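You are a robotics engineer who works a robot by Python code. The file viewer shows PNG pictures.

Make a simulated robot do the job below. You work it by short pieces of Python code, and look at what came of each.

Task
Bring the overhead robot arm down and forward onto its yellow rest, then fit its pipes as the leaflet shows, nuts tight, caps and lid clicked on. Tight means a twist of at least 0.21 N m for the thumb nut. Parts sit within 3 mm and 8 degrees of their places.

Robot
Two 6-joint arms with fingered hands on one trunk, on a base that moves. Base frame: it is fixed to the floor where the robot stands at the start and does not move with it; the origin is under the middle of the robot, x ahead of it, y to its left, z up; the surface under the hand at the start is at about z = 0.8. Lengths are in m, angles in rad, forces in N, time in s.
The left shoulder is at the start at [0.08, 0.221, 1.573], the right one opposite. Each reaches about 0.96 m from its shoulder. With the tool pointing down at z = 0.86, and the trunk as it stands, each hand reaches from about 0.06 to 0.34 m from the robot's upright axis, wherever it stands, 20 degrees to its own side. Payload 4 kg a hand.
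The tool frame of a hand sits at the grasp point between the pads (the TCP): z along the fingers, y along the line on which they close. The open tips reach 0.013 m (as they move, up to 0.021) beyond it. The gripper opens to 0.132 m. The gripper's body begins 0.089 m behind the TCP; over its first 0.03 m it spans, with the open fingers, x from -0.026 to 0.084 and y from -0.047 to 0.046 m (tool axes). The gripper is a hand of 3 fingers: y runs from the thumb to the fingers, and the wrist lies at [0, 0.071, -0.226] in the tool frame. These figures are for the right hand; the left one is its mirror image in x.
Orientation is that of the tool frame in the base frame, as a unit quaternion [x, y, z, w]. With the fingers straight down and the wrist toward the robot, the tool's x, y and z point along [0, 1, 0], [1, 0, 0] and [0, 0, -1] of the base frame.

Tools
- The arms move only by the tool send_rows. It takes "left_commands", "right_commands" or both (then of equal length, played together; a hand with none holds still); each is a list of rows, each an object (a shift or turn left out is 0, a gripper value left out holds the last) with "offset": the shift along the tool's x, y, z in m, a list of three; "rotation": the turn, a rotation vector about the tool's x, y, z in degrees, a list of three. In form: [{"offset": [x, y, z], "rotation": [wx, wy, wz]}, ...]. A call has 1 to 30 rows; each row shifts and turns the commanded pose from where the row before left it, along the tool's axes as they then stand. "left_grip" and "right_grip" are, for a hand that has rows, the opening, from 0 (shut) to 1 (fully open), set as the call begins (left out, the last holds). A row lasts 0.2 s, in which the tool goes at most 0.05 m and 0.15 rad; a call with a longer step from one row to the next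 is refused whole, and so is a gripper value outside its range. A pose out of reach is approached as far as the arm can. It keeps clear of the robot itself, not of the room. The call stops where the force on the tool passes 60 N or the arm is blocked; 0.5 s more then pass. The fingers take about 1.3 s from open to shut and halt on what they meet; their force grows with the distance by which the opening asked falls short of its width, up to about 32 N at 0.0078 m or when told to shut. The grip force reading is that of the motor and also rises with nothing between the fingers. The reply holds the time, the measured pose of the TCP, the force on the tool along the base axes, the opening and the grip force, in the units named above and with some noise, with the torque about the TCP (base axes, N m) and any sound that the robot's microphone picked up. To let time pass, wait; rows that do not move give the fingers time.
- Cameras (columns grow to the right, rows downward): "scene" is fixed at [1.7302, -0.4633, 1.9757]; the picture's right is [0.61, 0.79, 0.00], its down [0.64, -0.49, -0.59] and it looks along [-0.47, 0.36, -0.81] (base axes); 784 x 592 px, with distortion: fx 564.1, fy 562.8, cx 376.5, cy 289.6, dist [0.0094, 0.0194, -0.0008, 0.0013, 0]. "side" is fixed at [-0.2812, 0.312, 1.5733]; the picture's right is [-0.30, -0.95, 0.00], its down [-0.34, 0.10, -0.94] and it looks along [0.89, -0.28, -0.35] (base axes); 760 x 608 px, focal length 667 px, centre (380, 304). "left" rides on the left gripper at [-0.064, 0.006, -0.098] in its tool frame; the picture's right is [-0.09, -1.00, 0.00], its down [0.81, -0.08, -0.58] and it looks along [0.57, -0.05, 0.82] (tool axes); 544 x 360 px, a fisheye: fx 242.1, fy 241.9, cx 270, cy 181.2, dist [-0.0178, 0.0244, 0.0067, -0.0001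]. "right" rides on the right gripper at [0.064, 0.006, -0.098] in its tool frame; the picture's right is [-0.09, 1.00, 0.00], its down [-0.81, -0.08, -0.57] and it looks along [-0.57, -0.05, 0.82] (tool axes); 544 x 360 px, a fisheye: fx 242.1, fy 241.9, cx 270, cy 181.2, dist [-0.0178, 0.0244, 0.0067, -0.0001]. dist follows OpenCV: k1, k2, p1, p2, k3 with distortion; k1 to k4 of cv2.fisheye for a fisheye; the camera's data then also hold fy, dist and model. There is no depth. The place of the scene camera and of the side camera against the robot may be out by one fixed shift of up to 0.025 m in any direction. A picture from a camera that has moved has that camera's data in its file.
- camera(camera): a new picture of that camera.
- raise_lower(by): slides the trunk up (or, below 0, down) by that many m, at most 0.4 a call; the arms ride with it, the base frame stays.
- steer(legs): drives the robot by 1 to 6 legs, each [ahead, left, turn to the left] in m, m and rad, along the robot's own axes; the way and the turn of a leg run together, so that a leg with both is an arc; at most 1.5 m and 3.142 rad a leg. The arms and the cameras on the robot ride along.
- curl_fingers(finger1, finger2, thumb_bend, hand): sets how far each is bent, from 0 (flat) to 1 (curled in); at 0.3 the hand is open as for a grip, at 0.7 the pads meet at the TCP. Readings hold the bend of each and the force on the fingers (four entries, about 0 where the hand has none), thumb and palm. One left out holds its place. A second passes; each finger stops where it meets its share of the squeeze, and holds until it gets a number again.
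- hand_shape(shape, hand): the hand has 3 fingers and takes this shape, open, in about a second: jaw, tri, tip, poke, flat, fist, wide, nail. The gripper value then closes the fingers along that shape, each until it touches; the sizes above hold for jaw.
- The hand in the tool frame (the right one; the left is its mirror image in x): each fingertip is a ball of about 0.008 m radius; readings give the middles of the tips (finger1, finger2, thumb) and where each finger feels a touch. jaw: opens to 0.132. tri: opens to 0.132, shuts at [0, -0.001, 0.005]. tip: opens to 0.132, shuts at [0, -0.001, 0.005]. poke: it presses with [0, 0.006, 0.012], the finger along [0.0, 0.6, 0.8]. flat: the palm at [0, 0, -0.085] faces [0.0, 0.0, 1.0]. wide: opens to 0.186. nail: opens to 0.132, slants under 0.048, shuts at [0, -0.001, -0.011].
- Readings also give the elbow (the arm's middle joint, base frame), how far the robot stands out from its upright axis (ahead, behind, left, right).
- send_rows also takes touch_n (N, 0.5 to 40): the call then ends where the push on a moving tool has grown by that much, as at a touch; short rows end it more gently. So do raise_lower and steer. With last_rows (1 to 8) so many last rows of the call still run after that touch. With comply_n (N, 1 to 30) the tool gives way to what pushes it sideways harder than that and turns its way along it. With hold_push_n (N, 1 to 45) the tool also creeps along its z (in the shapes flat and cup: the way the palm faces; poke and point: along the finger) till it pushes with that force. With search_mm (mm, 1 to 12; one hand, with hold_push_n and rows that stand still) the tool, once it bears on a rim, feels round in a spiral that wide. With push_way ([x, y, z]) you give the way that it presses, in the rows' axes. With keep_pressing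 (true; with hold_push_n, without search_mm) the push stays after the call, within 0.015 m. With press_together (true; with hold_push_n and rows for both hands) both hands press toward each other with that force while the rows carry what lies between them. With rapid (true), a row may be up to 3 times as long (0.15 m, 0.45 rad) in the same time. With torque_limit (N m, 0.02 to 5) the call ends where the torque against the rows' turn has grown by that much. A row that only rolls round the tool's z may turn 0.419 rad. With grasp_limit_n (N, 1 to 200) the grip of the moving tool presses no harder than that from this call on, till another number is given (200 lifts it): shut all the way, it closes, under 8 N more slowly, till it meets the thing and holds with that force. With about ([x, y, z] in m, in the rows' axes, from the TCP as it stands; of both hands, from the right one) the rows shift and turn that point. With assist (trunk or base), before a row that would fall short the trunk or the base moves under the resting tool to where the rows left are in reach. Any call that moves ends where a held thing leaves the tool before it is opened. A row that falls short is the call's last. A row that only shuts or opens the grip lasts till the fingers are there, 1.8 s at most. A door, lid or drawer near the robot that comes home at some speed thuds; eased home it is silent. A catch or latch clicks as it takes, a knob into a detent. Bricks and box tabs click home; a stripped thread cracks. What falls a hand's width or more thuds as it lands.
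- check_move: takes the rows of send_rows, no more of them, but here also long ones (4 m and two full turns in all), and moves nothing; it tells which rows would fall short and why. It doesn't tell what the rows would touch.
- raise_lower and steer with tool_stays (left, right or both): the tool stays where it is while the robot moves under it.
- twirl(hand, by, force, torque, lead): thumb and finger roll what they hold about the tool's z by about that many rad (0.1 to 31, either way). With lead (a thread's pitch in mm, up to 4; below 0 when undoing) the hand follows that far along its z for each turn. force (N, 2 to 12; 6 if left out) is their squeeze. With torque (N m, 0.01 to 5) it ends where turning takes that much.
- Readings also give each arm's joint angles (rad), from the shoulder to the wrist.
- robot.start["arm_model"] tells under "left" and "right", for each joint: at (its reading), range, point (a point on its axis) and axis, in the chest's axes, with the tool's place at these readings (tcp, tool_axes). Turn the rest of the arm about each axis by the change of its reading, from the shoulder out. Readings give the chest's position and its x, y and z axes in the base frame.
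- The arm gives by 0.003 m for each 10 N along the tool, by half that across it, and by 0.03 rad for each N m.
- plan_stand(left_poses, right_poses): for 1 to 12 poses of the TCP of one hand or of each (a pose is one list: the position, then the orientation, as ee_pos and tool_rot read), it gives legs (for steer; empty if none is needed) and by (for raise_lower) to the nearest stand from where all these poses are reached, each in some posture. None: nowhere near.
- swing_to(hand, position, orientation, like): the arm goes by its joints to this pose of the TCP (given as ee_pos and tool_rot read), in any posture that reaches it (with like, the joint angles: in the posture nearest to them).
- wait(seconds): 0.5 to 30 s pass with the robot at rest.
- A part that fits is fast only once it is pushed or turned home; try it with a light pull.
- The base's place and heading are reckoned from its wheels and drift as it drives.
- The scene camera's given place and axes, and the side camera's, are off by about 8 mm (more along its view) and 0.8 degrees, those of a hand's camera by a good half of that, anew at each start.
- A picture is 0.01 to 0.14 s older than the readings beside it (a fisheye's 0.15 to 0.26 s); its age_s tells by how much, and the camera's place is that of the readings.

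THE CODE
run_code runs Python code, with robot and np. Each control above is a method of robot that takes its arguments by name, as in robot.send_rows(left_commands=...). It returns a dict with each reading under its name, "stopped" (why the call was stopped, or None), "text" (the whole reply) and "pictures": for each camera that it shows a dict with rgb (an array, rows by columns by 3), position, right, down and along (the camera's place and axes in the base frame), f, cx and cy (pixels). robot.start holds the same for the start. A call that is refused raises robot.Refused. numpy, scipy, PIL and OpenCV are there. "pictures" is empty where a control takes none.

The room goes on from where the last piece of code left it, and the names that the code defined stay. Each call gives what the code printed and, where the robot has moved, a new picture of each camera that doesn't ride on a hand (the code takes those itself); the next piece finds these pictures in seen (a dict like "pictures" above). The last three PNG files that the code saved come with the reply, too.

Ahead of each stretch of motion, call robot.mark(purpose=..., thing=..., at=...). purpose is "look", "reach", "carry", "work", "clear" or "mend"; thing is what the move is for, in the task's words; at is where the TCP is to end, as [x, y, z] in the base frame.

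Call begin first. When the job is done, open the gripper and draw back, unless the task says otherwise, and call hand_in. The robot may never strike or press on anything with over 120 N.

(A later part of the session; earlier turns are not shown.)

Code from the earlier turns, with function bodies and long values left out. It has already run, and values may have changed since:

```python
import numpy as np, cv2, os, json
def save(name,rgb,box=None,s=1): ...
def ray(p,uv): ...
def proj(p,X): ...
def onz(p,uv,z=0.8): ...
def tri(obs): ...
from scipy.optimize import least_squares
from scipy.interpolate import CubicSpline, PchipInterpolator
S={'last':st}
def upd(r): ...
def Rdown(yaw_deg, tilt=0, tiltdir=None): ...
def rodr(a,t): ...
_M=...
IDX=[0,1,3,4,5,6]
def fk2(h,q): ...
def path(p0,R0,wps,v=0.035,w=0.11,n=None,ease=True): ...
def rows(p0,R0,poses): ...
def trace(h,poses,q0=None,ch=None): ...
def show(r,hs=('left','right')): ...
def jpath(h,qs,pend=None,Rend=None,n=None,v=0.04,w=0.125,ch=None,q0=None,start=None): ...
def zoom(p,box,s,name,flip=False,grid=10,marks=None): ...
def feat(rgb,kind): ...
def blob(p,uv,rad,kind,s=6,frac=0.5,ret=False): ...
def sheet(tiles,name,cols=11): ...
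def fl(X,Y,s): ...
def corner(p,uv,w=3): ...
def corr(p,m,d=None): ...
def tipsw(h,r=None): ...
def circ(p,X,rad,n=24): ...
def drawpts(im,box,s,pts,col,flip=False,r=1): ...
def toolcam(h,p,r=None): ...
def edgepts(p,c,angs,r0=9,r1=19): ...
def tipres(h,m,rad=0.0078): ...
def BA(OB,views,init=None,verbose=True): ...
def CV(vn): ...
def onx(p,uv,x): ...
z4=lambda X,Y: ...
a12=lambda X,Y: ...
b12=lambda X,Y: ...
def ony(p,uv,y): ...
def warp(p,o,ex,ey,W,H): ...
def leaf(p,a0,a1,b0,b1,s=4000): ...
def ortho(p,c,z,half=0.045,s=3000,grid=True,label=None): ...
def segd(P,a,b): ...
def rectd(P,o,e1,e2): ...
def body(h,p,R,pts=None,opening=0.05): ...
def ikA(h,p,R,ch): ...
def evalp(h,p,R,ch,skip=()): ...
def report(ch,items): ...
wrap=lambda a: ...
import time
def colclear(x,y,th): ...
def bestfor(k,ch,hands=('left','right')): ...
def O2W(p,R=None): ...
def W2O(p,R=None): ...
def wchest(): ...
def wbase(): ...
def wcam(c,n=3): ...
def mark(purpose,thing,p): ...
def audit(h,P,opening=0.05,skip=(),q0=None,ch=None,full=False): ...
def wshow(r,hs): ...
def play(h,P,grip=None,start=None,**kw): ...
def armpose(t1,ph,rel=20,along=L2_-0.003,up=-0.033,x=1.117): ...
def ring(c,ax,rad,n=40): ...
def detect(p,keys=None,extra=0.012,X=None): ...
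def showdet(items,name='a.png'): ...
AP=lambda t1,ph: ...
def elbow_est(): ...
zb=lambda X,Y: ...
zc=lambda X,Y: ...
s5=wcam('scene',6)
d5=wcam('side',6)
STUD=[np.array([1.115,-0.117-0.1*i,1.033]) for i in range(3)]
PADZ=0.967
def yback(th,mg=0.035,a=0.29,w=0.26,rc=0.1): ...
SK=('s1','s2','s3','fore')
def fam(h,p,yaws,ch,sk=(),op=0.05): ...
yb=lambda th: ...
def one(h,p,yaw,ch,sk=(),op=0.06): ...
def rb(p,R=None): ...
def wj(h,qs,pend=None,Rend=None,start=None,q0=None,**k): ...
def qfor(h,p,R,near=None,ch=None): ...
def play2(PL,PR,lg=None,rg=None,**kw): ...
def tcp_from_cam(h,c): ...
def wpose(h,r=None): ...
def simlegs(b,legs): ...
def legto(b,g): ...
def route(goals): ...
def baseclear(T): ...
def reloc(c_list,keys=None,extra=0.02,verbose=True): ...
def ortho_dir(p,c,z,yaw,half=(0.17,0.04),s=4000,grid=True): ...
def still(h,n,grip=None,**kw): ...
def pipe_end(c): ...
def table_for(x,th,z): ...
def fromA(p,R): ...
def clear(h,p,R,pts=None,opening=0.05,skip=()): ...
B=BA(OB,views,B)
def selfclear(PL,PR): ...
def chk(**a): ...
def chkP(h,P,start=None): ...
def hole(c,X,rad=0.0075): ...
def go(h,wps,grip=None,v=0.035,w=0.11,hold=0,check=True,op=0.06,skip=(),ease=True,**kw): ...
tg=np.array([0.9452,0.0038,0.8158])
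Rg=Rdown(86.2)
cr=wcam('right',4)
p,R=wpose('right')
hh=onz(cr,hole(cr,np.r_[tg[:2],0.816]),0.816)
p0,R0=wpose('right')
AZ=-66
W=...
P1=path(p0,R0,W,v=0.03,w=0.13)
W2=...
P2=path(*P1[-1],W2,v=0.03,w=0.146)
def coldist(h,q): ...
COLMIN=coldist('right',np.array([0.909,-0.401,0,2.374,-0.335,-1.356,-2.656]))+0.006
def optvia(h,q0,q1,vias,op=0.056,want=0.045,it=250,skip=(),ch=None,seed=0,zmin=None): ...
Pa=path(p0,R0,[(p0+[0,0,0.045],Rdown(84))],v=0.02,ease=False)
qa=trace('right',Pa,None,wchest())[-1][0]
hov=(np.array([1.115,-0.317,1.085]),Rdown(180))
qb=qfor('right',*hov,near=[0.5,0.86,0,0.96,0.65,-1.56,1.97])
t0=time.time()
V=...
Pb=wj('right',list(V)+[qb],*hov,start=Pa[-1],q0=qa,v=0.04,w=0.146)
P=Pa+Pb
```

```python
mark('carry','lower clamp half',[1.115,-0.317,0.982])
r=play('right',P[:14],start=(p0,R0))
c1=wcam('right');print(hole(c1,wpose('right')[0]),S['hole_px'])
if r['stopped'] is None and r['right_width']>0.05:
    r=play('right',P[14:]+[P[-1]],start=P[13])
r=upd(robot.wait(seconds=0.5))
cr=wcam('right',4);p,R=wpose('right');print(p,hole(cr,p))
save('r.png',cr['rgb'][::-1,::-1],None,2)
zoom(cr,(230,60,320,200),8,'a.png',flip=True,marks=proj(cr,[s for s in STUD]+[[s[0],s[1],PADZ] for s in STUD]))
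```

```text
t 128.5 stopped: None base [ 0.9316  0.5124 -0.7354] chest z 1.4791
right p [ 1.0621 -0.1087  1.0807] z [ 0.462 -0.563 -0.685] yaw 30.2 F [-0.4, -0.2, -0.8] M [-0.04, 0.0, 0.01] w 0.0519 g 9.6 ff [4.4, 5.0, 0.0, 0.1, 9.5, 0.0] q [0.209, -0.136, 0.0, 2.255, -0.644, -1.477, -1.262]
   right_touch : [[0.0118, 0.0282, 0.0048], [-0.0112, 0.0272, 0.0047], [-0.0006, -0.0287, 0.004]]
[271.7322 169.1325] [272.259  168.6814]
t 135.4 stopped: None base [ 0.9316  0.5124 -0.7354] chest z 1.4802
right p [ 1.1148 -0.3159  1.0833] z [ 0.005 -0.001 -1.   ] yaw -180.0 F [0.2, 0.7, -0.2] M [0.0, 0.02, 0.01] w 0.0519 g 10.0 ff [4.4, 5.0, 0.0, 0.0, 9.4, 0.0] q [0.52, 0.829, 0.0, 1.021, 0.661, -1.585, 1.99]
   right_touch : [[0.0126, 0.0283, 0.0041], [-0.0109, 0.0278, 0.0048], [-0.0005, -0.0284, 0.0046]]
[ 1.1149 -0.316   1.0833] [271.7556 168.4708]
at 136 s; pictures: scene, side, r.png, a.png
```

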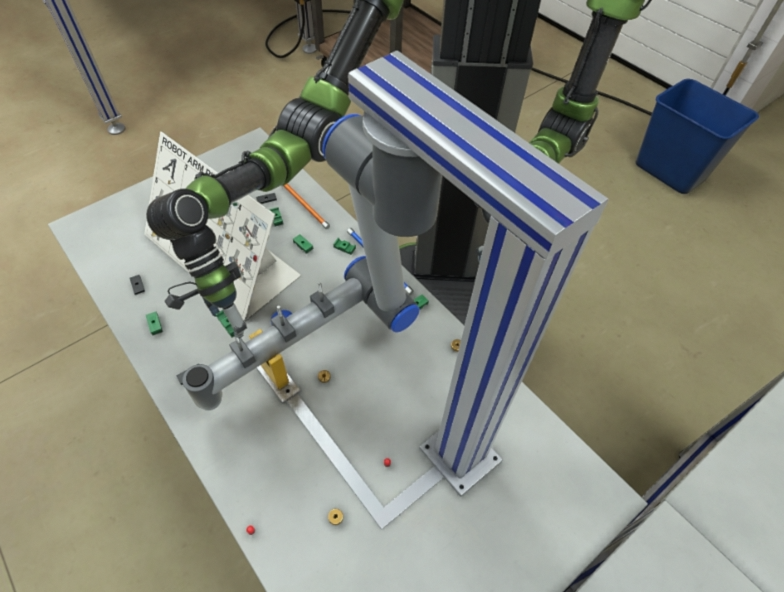

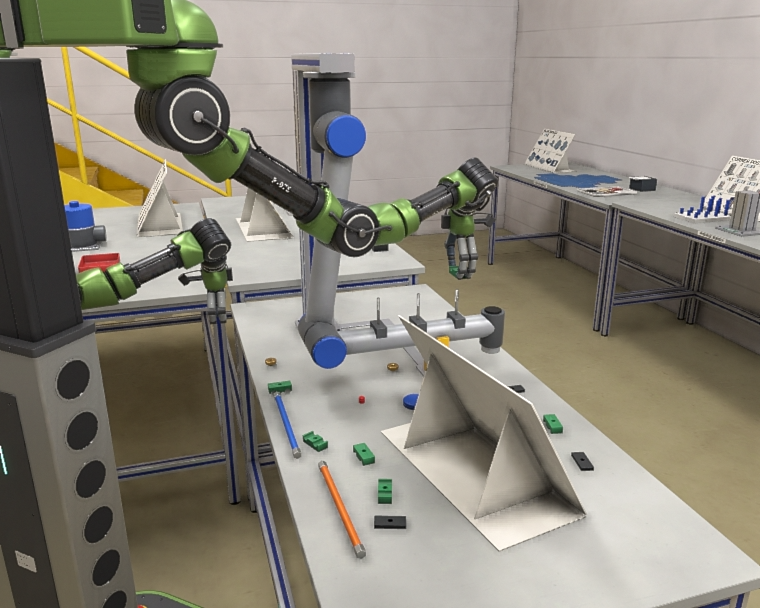

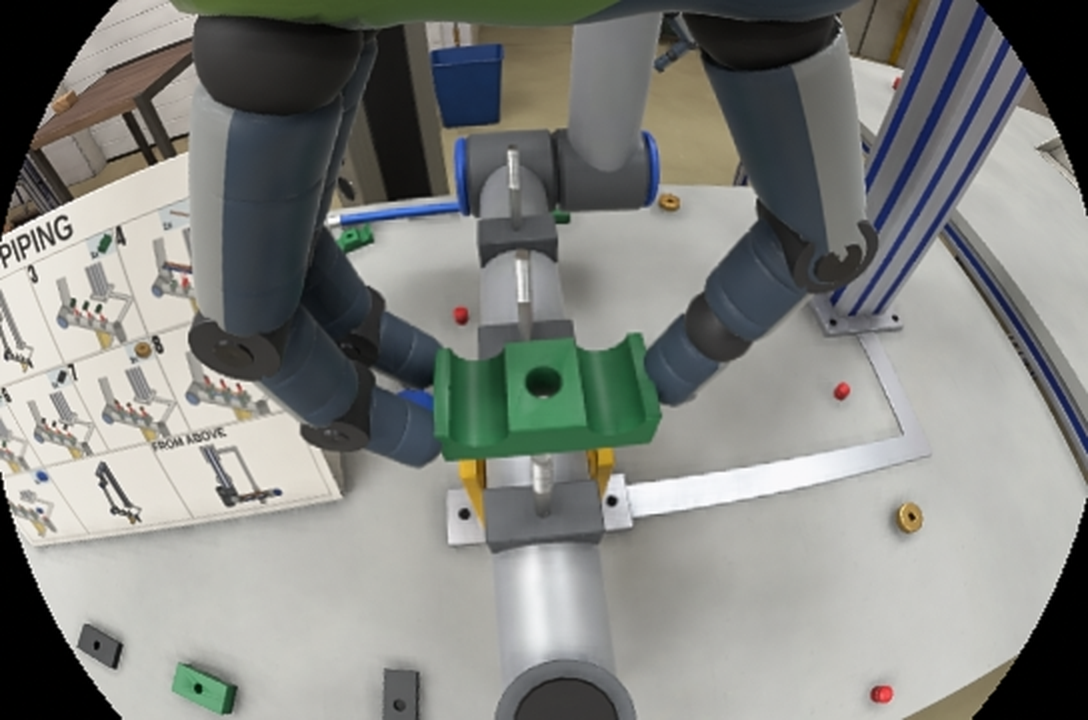

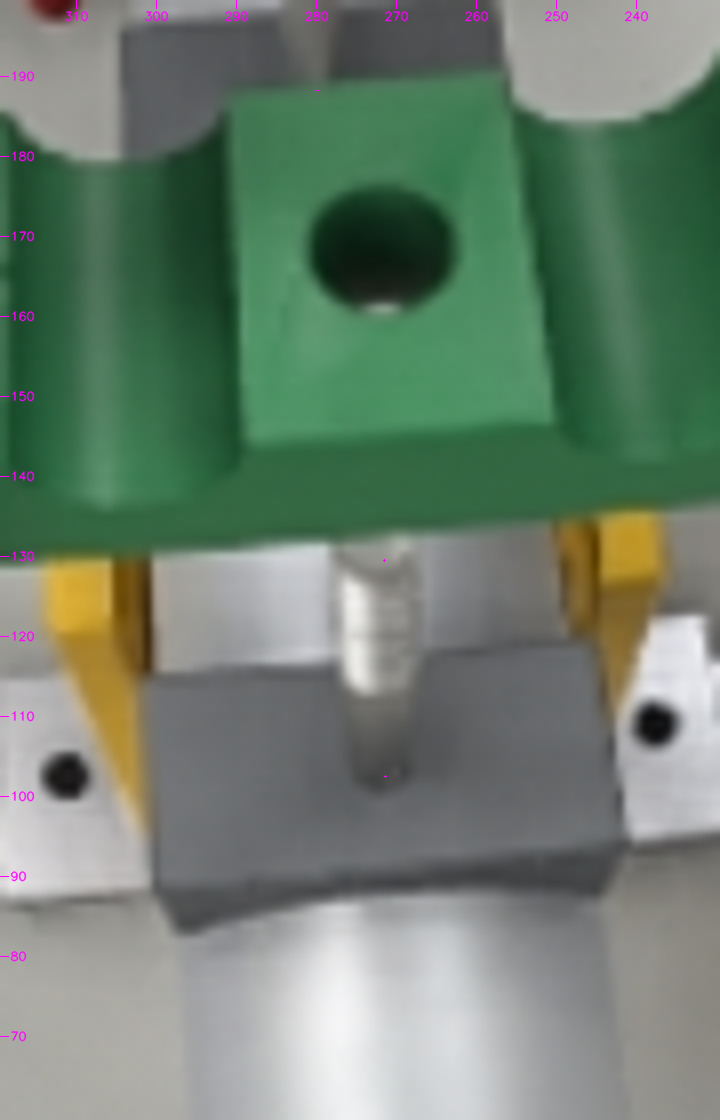

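```python
def subedge(c,A,Bp,n=12,w=2.5,sign=0,chan=None):
    """edge points near the projected 3D segment A-B"""
    from scipy.ndimage import map_coordinates
    g=c['rgb'].astype(np.float32).mean(2) if chan is None else chan(c['rgb'].astype(np.float32))
    ts=np.linspace(0.1,0.9,n);P=proj(c,np.array(A)+np.outer(ts,np.array(Bp)-A));Q=proj(c,np.array(A)+np.outer(ts+0.01,np.array(Bp)-A));out=[]
    for a,b in zip(P,Q):
        d=(b-a)/np.linalg.norm(b-a);nn=np.array([-d[1],d[0]]);s=np.arange(-w,w+.01,0.1);X=a+np.outer(s,nn)
        v=map_coordinates(g,[X[:,1],X[:,0]],order=3,mode='nearest');gr=np.gradient(v)*10;k=(np.abs(gr) if sign==0 else sign*gr).argmax()
        if 0<k<len(s)-1 and abs(gr[k])>5: out.append(X[k])
    return np.array(out).reshape(-1,2)
def fitrect(c,x0,L=0.056,Wd=0.026,fixz=False,sides=(0,1,2,3),w=2.5,chan=None,verbose=True):
    x=np.array(x0,float)  # cx,cy,cz,yaw
    def corners(x):
        a=np.array([np.cos(x[3]),np.sin(x[3]),0]);b=np.array([-a[1],a[0],0]);return [x[:3]+i*L/2*a+j*Wd/2*b for i,j in((-1,-1),(1,-1),(1,1),(-1,1))]
    for it in range(3):
        C=corners(x);E=[(i,subedge(c,C[i],C[(i+1)%4],w=w if it==0 else 1.5,chan=chan)) for i in sides];E=[(i,ray(c,e).reshape(-1,3)) for i,e in E if len(e)]
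        def res(y):
            C=corners(y);o=[]
            for i,v in E:
                nn=np.cross(C[i]-c['position'],C[(i+1)%4]-c['position']);nn/=np.linalg.norm(nn);o.append(v@nn*c['f'])
            return np.r_[np.concatenate(o),(y[2]-x0[2])/(1e-5 if fixz else 0.02)]
        s=least_squares(res,x,loss='cauchy',f_scale=0.3,x_scale=0.001);x=s.x
    if verbose: print('rect',x[:3],'yaw',round(np.degrees(x[3]),2),'med res',np.median(np.abs(s.fun)).round(2),[len(v) for _,v in E])
    return x
x=fitrect(cr,[1.1145,-0.3155,0.967,0]);x=fitrect(cr,[1.1145,-0.3155,0.967,0],fixz=True)
print('top',onz(cr,(272.5,131.5),1.033),'base',onz(cr,(272,104.3),0.967))
print('held',end=' ');xh=fitrect(cr,[p[0],p[1],p[2]-0.0003,0],L=0.0187,fixz=True)
for k,b,uv,_ in detect(cr,['cap1','cap2','cap3','nut2','nut3','g1','pl1','g4']): print(k,(b-uv).round(2))
s7=wcam('scene',4);d7=wcam('side',4)
zz=lambda uv:uv
print('s2top',tri([(cr,(282.2,233.0)),(s5,zb(760,259)),(d5,zc(711,140))]),'s1top',tri([(cr,(286.8,284.5)),(s5,zb(1046,88)),(d5,zc(470,164))]),'s3top',tri([(cr,(272.5,131.5)),(s5,zb(454,440)),(d5,zc(941,120))]))
zoom(cr,(260,180,310,300),8,'a.png',flip=True,marks=proj(cr,[s for s in STUD]+[[s[0],s[1],PADZ] for s in STUD]))
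```

```text
rect [ 1.1143 -0.3156  0.9684] yaw -0.67 med res 0.3 [12, 11, 11, 12]
rect [ 1.1144 -0.315   0.967 ] yaw -0.21 med res 0.3 [11, 11, 11, 11]
top [ 1.1144 -0.3154  1.033 ] base [ 1.1146 -0.3151  0.967 ]
held rect [ 1.115  -0.3166  1.083 ] yaw -0.62 med res 0.21 [12, 12, 11, 12]
cap1 [-0.46  0.45]
cap2 [-0.19  0.7 ]
cap3 [-0.73  1.45]
nut2 [-1.03  1.51]
nut3 [-0.15  0.71]
g1 [-1.6  -0.19]
pl1 [-1.47 -0.04]
g4 [-2.53  1.53]
s2top (array([ 1.1149, -0.2158,  1.0344]), [0.0004, 0.0009, 0.001]) s1top (array([ 1.1157, -0.1162,  1.0338]), [0.0014, 0.0011, 0.001]) s3top (array([ 1.1139, -0.3154,  1.0329]), [0.0006, 0.0005, 0.0006])
at 136 s; pictures: a.png
```

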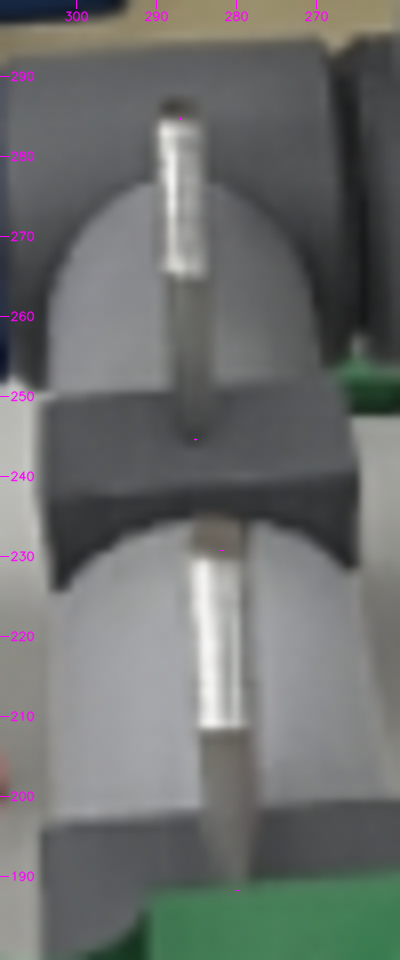

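```python
STUD=[np.array([1.1157,-0.1158,1.034]),np.array([1.115,-0.2157,1.034]),np.array([1.1144,-0.3155,1.034])];PADZ=0.968
ht=R.T@(xh[:3]-p);print(ht);Rp=Rdown(180+0.2)
def over(i,ht,Rp,z): 
    t=np.r_[STUD[i][:2],z];q=t-Rp@np.r_[ht[:2],0];return q
r=go('right',[(over(2,ht,Rp,1.056),Rp)],v=0.015,hold=2,skip=SK)
p,R=wpose('right');err=(p+R@np.r_[ht[:2],0.0148]-STUD[2])[:2];print('err',err)
cr=wcam('right',3);zoom(cr,(220,90,330,200),7,'a.png',flip=True)
```

```text
[ 0.0006 -0.0001  0.0003]
right rows 6 ikerr 0.0001 jointmargin 0.45 max dq 0.02 clear (0.103, 'fing-wr', 3) qend [ 0.51  0.83  0.    0.92  0.66 -1.51  1.93]
t 137.6 stopped: None base [ 0.9316  0.5124 -0.7354] chest z 1.4802
right p [ 1.1136 -0.3149  1.0578] z [-0.001  0.008 -1.   ] yaw 180.0 F [-0.5, 0.1, -0.1] M [0.03, 0.02, 0.02] w 0.0521 g 10.2 ff [5.2, 4.6, 0.0, 0.1, 9.7, 0.0] q [0.52, 0.819, 0.0, 0.963, 0.658, -1.539, 1.95]
   left_mean force : [-0.04, -0.14, 0.13]
   right_mean force : [-0.25, 0.0, -0.08]
   right_touch : [[0.0124, 0.0282, 0.005], [-0.0112, 0.0275, 0.005], [0.0, -0.0274, 0.0047]]
err [-0.0006  0.    ]
at 138 s; pictures: scene, side, a.png
```

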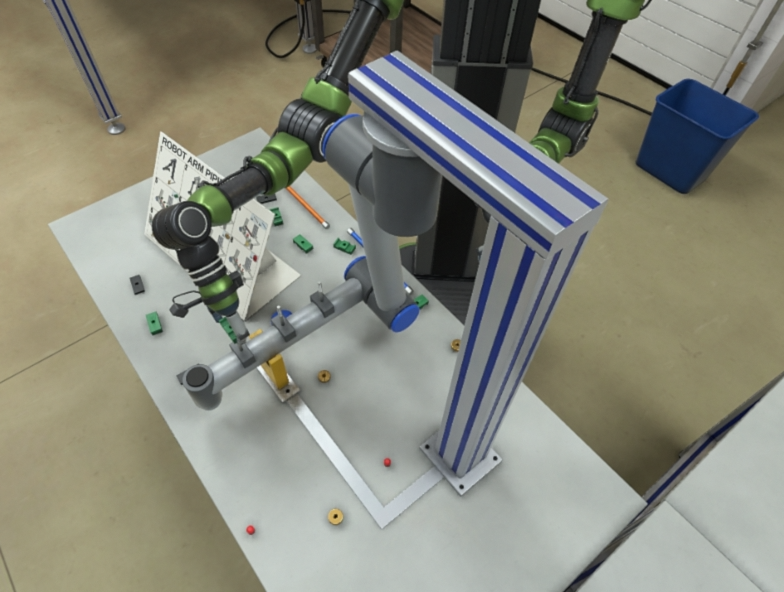

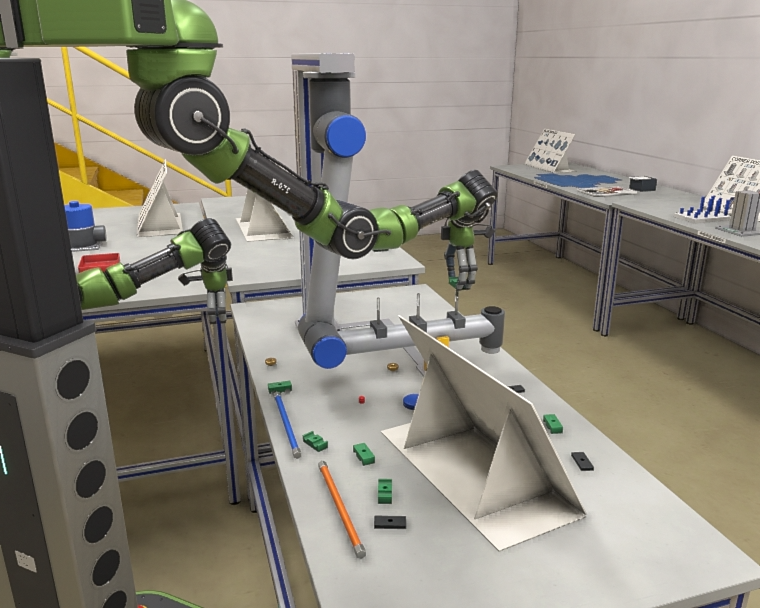

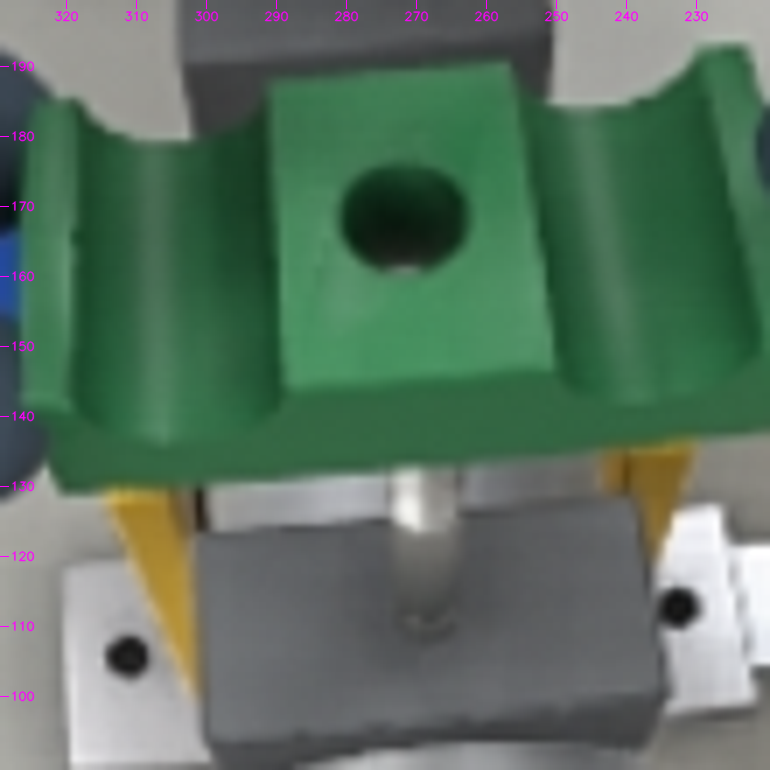

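```python
def descend(h,xy,Rp,z_end,ht,touch=3,v=0.005,first=0.006):
    p,R=wpose(h);a=np.r_[xy,0]-Rp@np.r_[ht[:2],0]
    W=[(np.r_[a[:2],p[2]-first],Rp),(np.r_[a[:2],z_end],Rp)]
    P=path(p,R,W[:1],v=0.003,ease=False)+path(*W[0],W[1:],v=v,ease=False)
    return play(h,P,start=(p,R),touch_n=touch)
r=descend('right',STUD[2][:2],Rp,0.977,ht)
cr=wcam('right',3);zoom(cr,(190,90,360,260),6,'a.png',flip=True)
```

```text
t 141.1 stopped: stopped in row 15 (right hand): the force on the tool changed by as much as was asked; the commanded pose now lies on the row's line, as far along as the tool got base [ 0.9316  0.5124 -0.7354] chest z 1.4802
right p [ 1.114  -0.3143  1.0006] z [-0.001 -0.004 -1.   ] yaw -179.5 F [-0.3, 2.1, -0.5] M [0.03, 0.01, -0.03] w 0.0521 g 9.9 ff [5.1, 4.6, 0.0, 0.0, 9.6, 0.1] q [0.518, 0.81, 0.0, 0.815, 0.667, -1.412, 1.843]
   right_touch : [[0.0109, 0.0268, 0.0049], [-0.0118, 0.0278, 0.0053], [-0.0007, -0.0279, 0.0039]]
   stopped in row 15 (right hand) : the force on the tool changed by as much as was asked; the commanded pose now lies on the row's line, as far along as the tool got
at 141 s; pictures: scene, side, a.png
```

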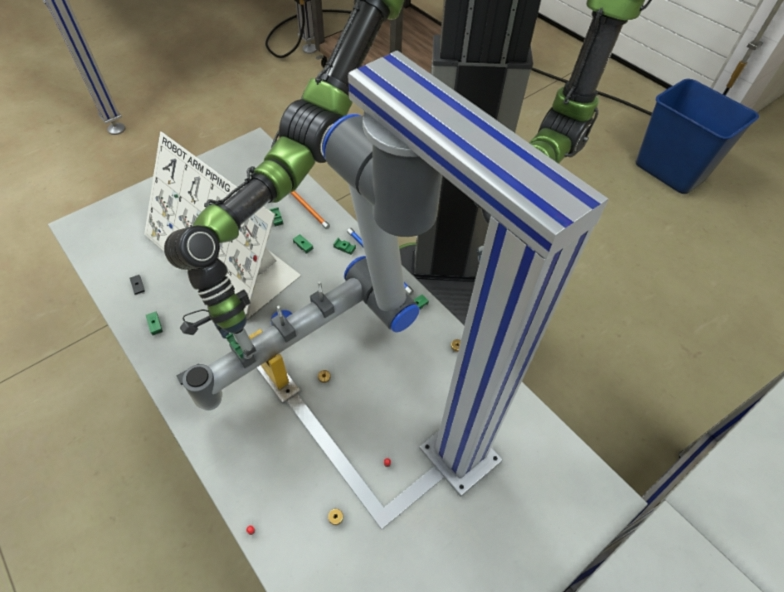

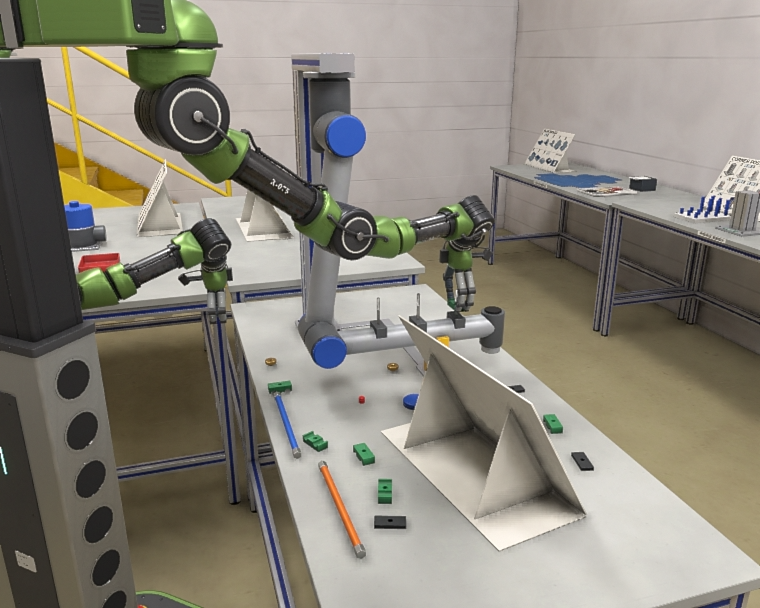

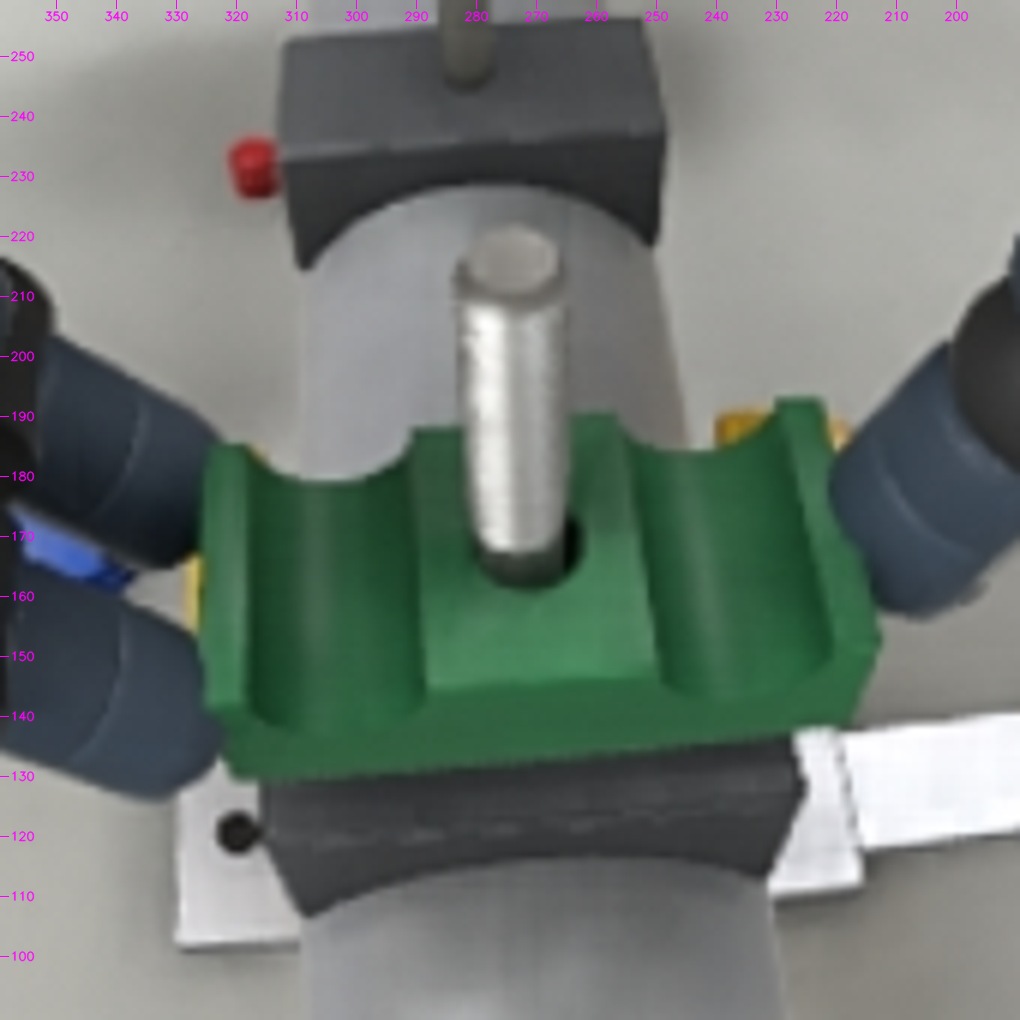

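```python
p,R=wpose('right');Rp=Rdown(179.9)
W=[(p+[-0.0005,0.0008,-0.004],Rp),(np.r_[p[0]-0.0005,p[1]+0.0008,0.977],Rp)]
P=path(p,R,W[:1],v=0.004,ease=False)+path(*W[0],W[1:],v=0.004,ease=False)
r=play('right',P,start=(p,R),touch_n=6)
cr=wcam('right',3);zoom(cr,(190,90,360,260),6,'a.png',flip=True)
p,R=wpose('right');x=fitrect(cr,[p[0],p[1],p[2]-0.0003,0],L=0.0187,fixz=True,sides=(0,1,3))
```

```text
t 143.3 stopped: stopped in row 7 (right hand): the force on the tool changed by as much as was asked; the commanded pose now lies on the row's line, as far along as the tool got base [ 0.9315  0.5124 -0.7354] chest z 1.4804
right p [ 1.1142 -0.3154  0.9839] z [-0.002 -0.002 -1.   ] yaw 180.0 F [0.2, 0.6, 2.2] M [0.01, 0.02, 0.01] w 0.052 g 10.1 ff [5.5, 4.8, 0.0, 0.1, 10.0, 0.0] q [0.518, 0.817, 0.0, 0.75, 0.672, -1.363, 1.815]
   right_touch : [[0.0115, 0.0277, 0.0054], [-0.0118, 0.0289, 0.0047], [-0.0001, -0.0284, 0.0039]]
   stopped in row 7 (right hand) : the force on the tool changed by as much as was asked; the commanded pose now lies on the row's line, as far along as the tool got
rect [ 1.1146 -0.3155  0.9836] yaw -1.1 med res 0.2 [12, 11, 11]
at 143 s; pictures: scene, side, a.png
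```

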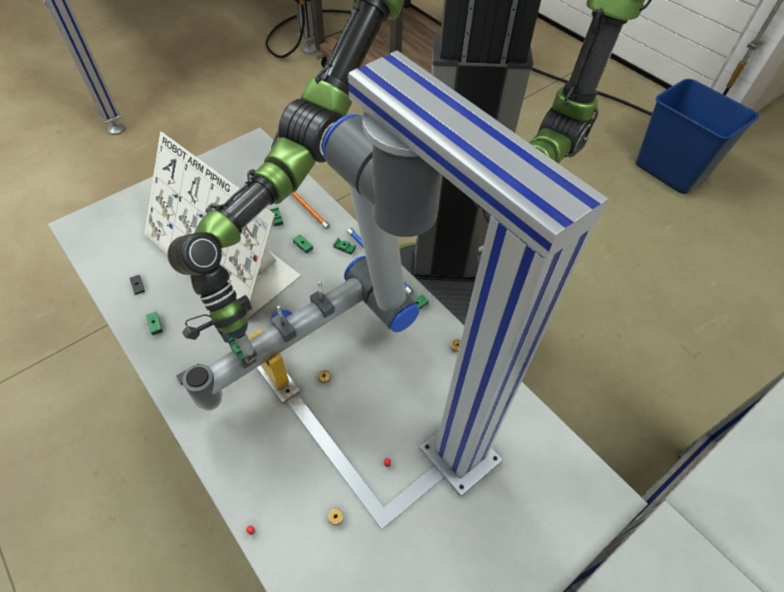

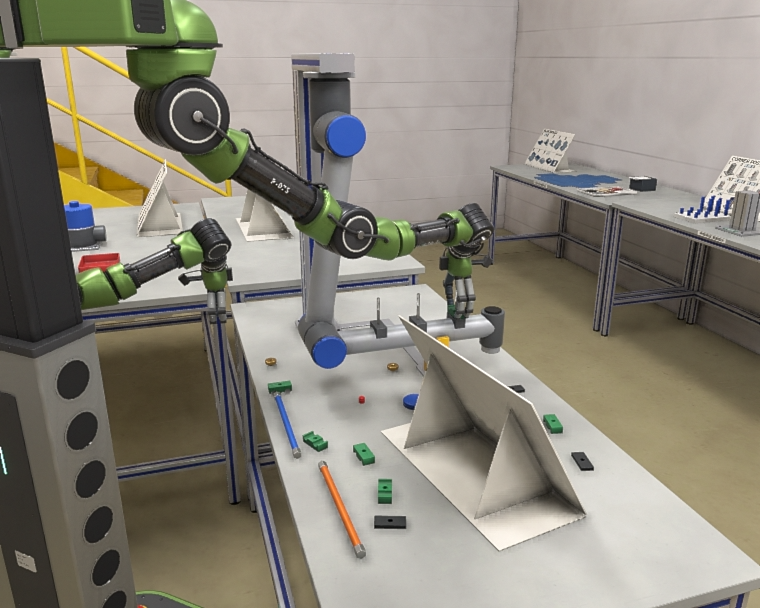

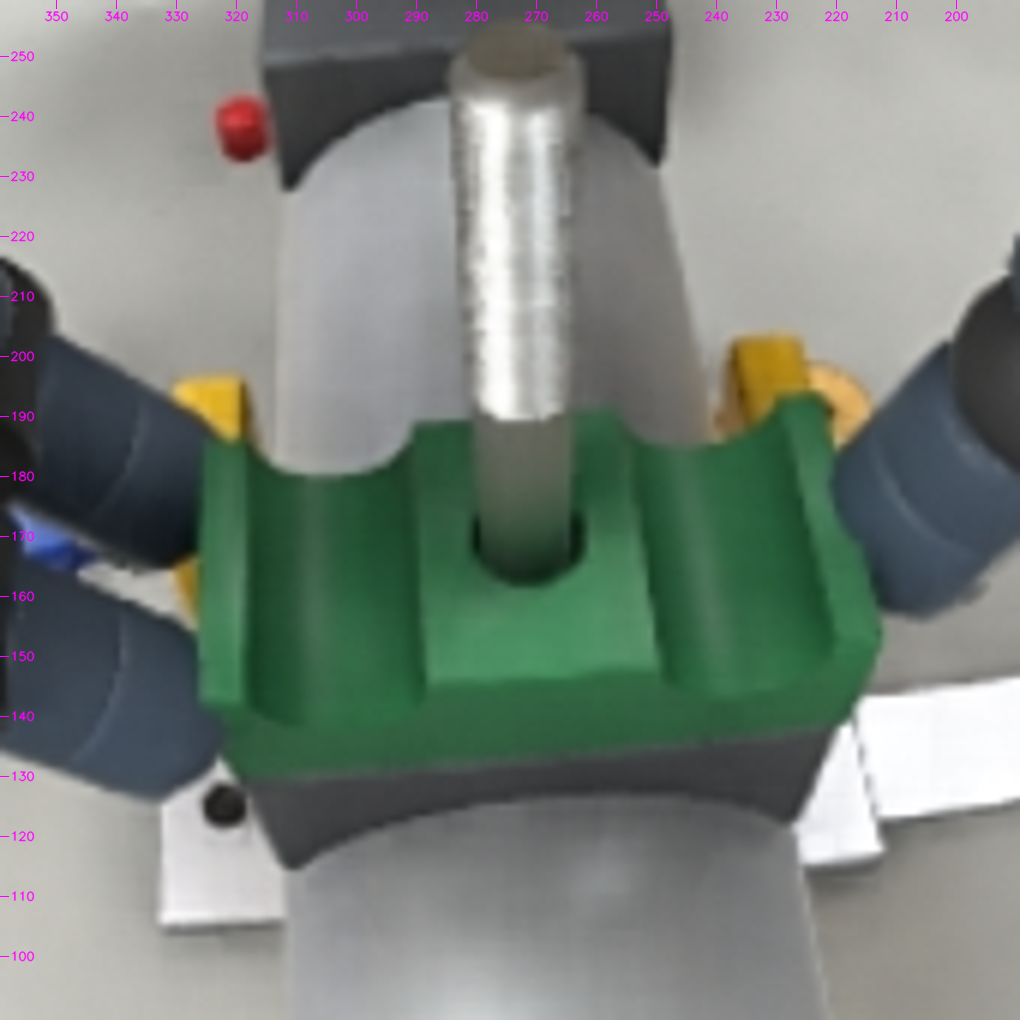

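```python
def leave(h,up,wps,grip,n0=2,v=0.035,w=0.12,hold=2,op=0.075,skip=SK):
    p,R=wpose(h);P=[(p,R)]*n0+path(p,R,[(p+[0,0,up],R)]+wps,v=v,w=w);P+=[P[-1]]*hold
    audit(h,P,op,skip=());assert chkP(h,P,(p,R));return play(h,P,grip,start=(p,R))
def part_fit(c,X,yaw,z=0.816):
    hh=onz(c,hole(c,np.r_[X[:2],z]),z)
    G=lambda a:(a[...,1]-a[...,0])*1.5+a.mean(2)*0.0
    return hh
g4=B['X']['g4'];pre=(np.array([g4[0],g4[1],0.865]),Rdown(-159))
mark('reach','lower clamp half',[g4[0],g4[1],0.816])
r=leave('right',0.075,[(np.array([1.07,-0.19,1.075]),Rdown(180)),(np.array([1.0,-0.03,1.02]),Rdown(-172)),(np.array([0.93,0.06,0.92]),Rdown(-162)),pre],0.57)
cr=wcam('right',4);save('r.png',cr['rgb'][::-1,::-1],None,2)
hh=part_fit(cr,g4,21);print(hh,g4)
save('a.png',ortho_dir(cr,hh,0.816,21,(0.04,0.03),10000))
```

```text
right rows 23 ikerr 0.0001 jointmargin 0.11 max dq 0.23 clear (0.012, 'hand-s3', 0) qend [ 0.83 -0.39  0.    1.99  0.67 -1.82  1.31]
t 149.5 stopped: None base [ 0.9316  0.5124 -0.7354] chest z 1.4793
right p [0.9067 0.0874 0.8629] z [ 0.004  0.    -1.   ] yaw -159.1 F [-0.9, -0.2, -0.3] M [0.01, -0.03, -0.02] w 0.0741 g 0.1 ff [0.0, 0.0, 0.1, 0.0, 0.0, 0.1] q [0.846, -0.394, 0.0, 1.991, 0.67, -1.827, 1.295]
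   left_mean force : [0.0, -0.04, -0.17]
   right_mean force : [0.06, -0.1, -0.47]
[0.9068 0.087  0.816 ] [0.9065 0.0868 0.8089]
at 150 s; pictures: scene, side, r.png, a.png
```

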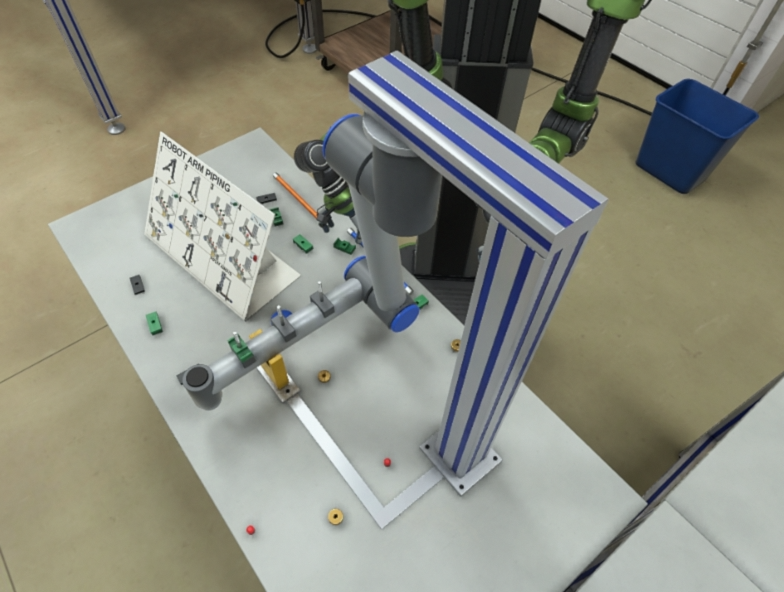

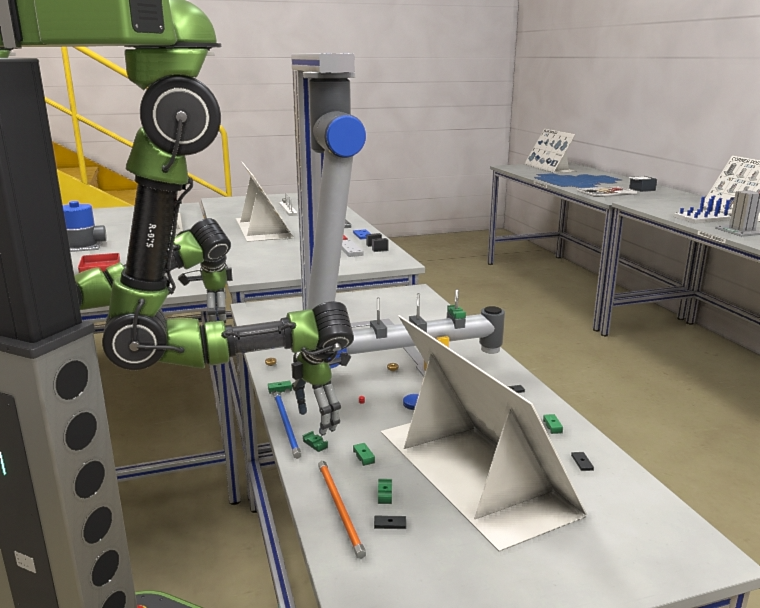

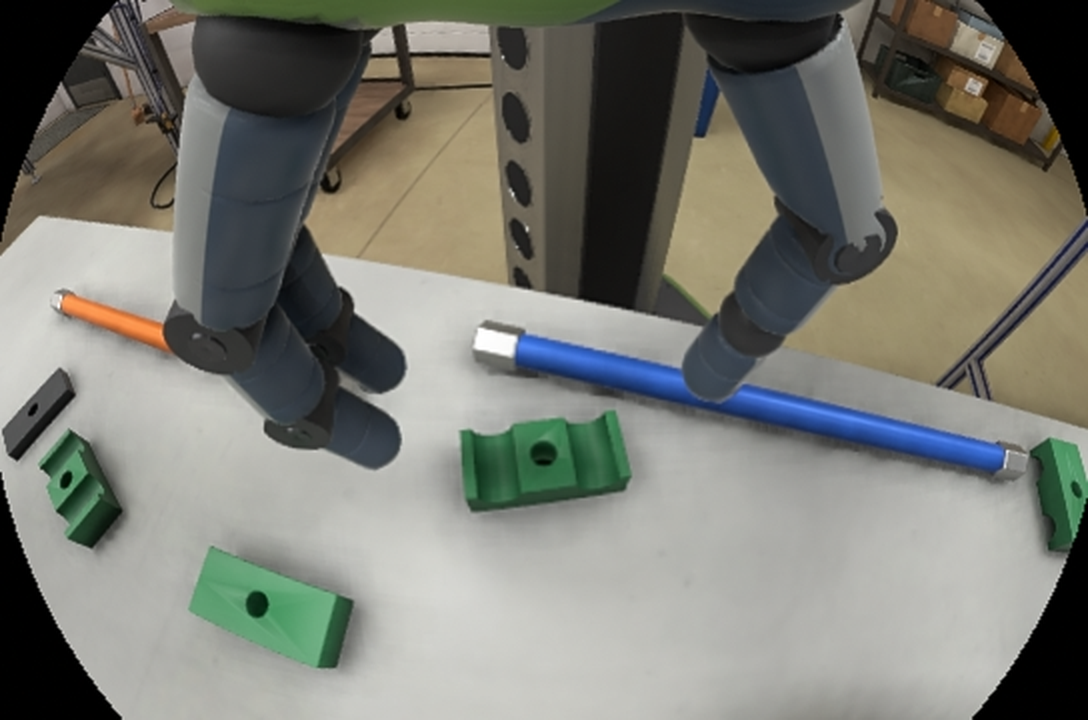

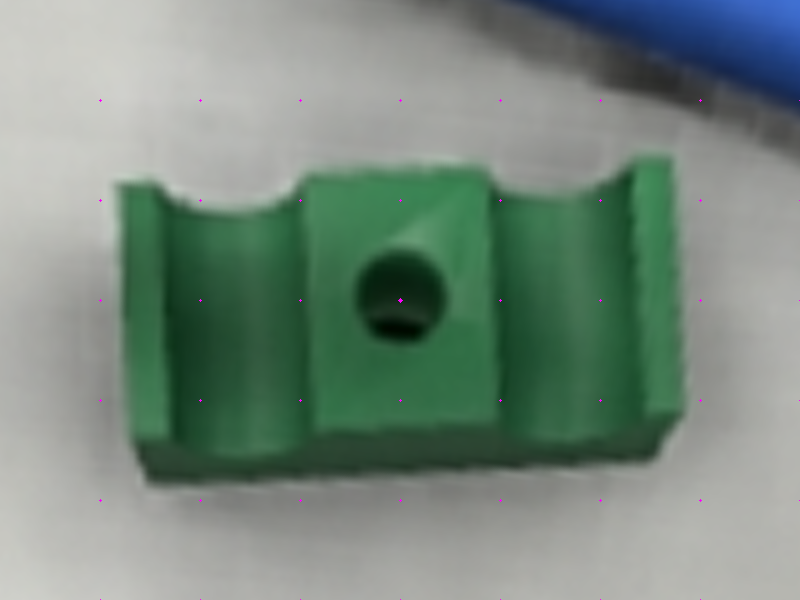

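```python
def green_yaw(c,X,z,yaw0):
    im=ortho_dir(c,X,z,yaw0,(0.036,0.024),10000,grid=False).astype(np.float32);m=((im[...,1]-im[...,0])>18)&((im[...,1]-im[...,2])>8)
    n,lab,stt,_=cv2.connectedComponentsWithStats(m.astype(np.uint8));k=1+stt[1:,4].argmax();ys,xs=np.where(lab==k)
    (cx,cy),(w_,h_),a=cv2.minAreaRect(np.c_[xs,ys].astype(np.float32));a=(a+45)%90-45
    return yaw0-a
def grab_green(h,hh,yaw,tool_yaw,thing,z=0.8158,N=10):
    tg=np.array([hh[0],hh[1],z]);Rg=Rdown(tool_yaw);mark('reach',thing,tg)
    r=go(h,[(tg+[0,0,0.018],Rg),(tg,Rg)],v=0.018,hold=1,op=0.07)
    r=still(h,1,grip=0,grasp_limit_n=N)
    c=wcam(h,3);p,R=wpose(h);x=onz(c,hole(c,np.r_[p[:2],0.816]),0.816);ht=R.T@(x-p)
    ty=np.degrees(np.arctan2(R[1,1],R[0,1]));dy=(green_yaw(c,x,0.816,yaw)-ty+45)%90-45
    print('hole in tool',ht,'yaw in tool',round(dy,2));return c,ht,dy
yw=green_yaw(cr,hh,0.816,21);print(yw)
c,ht,dy=grab_green('right',hh+[-0.0001,0.0003,0],yw,yw-180,'lower clamp half')
save('r.png',c['rgb'][::-1,::-1],None,1.5)
S['hole_px']=hole(c,wpose('right')[0])
mark('carry','lower clamp half',[*STUD[1][:2],0.984])
p,R=wpose('right');Rp=Rdown(179.6-dy)
r=go('right',[(p+[0,0,0.035],R),(np.array([0.94,0.04,0.94]),Rdown(-163)),(np.array([1.02,-0.06,1.055]),Rdown(-174)),(over(1,ht,Rp,1.083)+[-0.012,0.02,0.004],Rp),(over(1,ht,Rp,1.083),Rp)],hold=3,op=0.056)
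cr=wcam('right',4);p,R=wpose('right');print(p,hole(cr,p),S['hole_px'])
x=fitrect(cr,[*STUD[1][:2],PADZ,0],fixz=True);xh=fitrect(cr,[p[0],p[1],p[2]-ht[2],0],L=0.0187,fixz=True)
zoom(cr,(220,70,330,200),7,'a.png',flip=True,marks=proj(cr,[STUD[1],[*STUD[1][:2],PADZ]]))
```

```text
23.89281463623047
right rows 6 ikerr 0.0 jointmargin 0.2 max dq 0.04 clear (0.077, 'hand-table', 4) qend [ 0.82 -0.36  0.    1.82  0.64 -1.74  1.19]
t 150.9 stopped: None base [ 0.9316  0.5124 -0.7354] chest z 1.4793
right p [0.9069 0.0877 0.8173] z [-0.006 -0.003 -1.   ] yaw -156.2 F [0.1, -0.6, -0.1] M [0.02, -0.02, -0.02] w 0.0741 g 0.0 ff [0.0, 0.1, 0.1, 0.1, 0.0, 0.0] q [0.831, -0.372, 0.0, 1.841, 0.637, -1.745, 1.185]
t 152.6 stopped: None base [ 0.9316  0.5124 -0.7354] chest z 1.4793
right p [0.9069 0.0878 0.8174] z [-0.006 -0.003 -1.   ] yaw -156.3 F [-0.7, -1.4, 0.6] M [0.01, -0.02, -0.01] w 0.0517 g 9.9 ff [4.4, 4.6, 0.1, 0.1, 9.0, 0.0] q [0.831, -0.372, 0.0, 1.841, 0.637, -1.745, 1.185]
   left_mean force : [0.01, -0.03, 0.08]
   right_mean force : [-0.1, -0.13, -0.03]
   right_touch : [[0.0116, 0.0291, 0.0051], [-0.0121, 0.0284, 0.0047], [-0.0004, -0.0273, 0.004]]
  tips [[0.0124, 0.0346, 0.0045], [-0.0118, 0.035, 0.005], [0.0, -0.0344, 0.004]]
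hole in tool [-0.001   0.0004  0.0014] yaw in tool 0.16
right rows 19 ikerr 0.0 jointmargin 0.06 max dq 0.13 clear (0.033, 'fing-leaf', 8) qend [ 0.46  0.57  0.    1.48  0.64 -1.71  2.17]
t 157.0 stopped: None base [ 0.9316  0.5124 -0.7354] chest z 1.4807
right p [ 1.1164 -0.2178  1.0818] z [ 0.007 -0.003 -1.   ] yaw 179.7 F [0.5, 0.0, -1.0] M [0.01, 0.0, 0.02] w 0.0519 g 10.1 ff [4.3, 5.3, 0.1, 0.0, 9.5, 0.0] q [0.464, 0.553, 0.0, 1.511, 0.654, -1.721, 2.166]
   left_mean force : [0.01, 0.08, 0.0]
   right_mean force : [0.16, -0.02, -0.17]
   right_touch : [[0.011, 0.0288, 0.0053], [-0.0123, 0.0295, 0.0053], [0.0011, -0.0273, 0.0036]]
[ 1.1164 -0.2178  1.0818] [272.9731 169.4645] [273.0011 169.9699]
rect [ 1.1161 -0.2159  0.968 ] yaw -0.66 med res 0.21 [11, 12, 11, 12]
rect [ 1.1163 -0.2169  1.0805] yaw -0.56 med res 0.21 [7, 11, 12, 11]
at 157 s; pictures: scene, side, r.png, a.png
```

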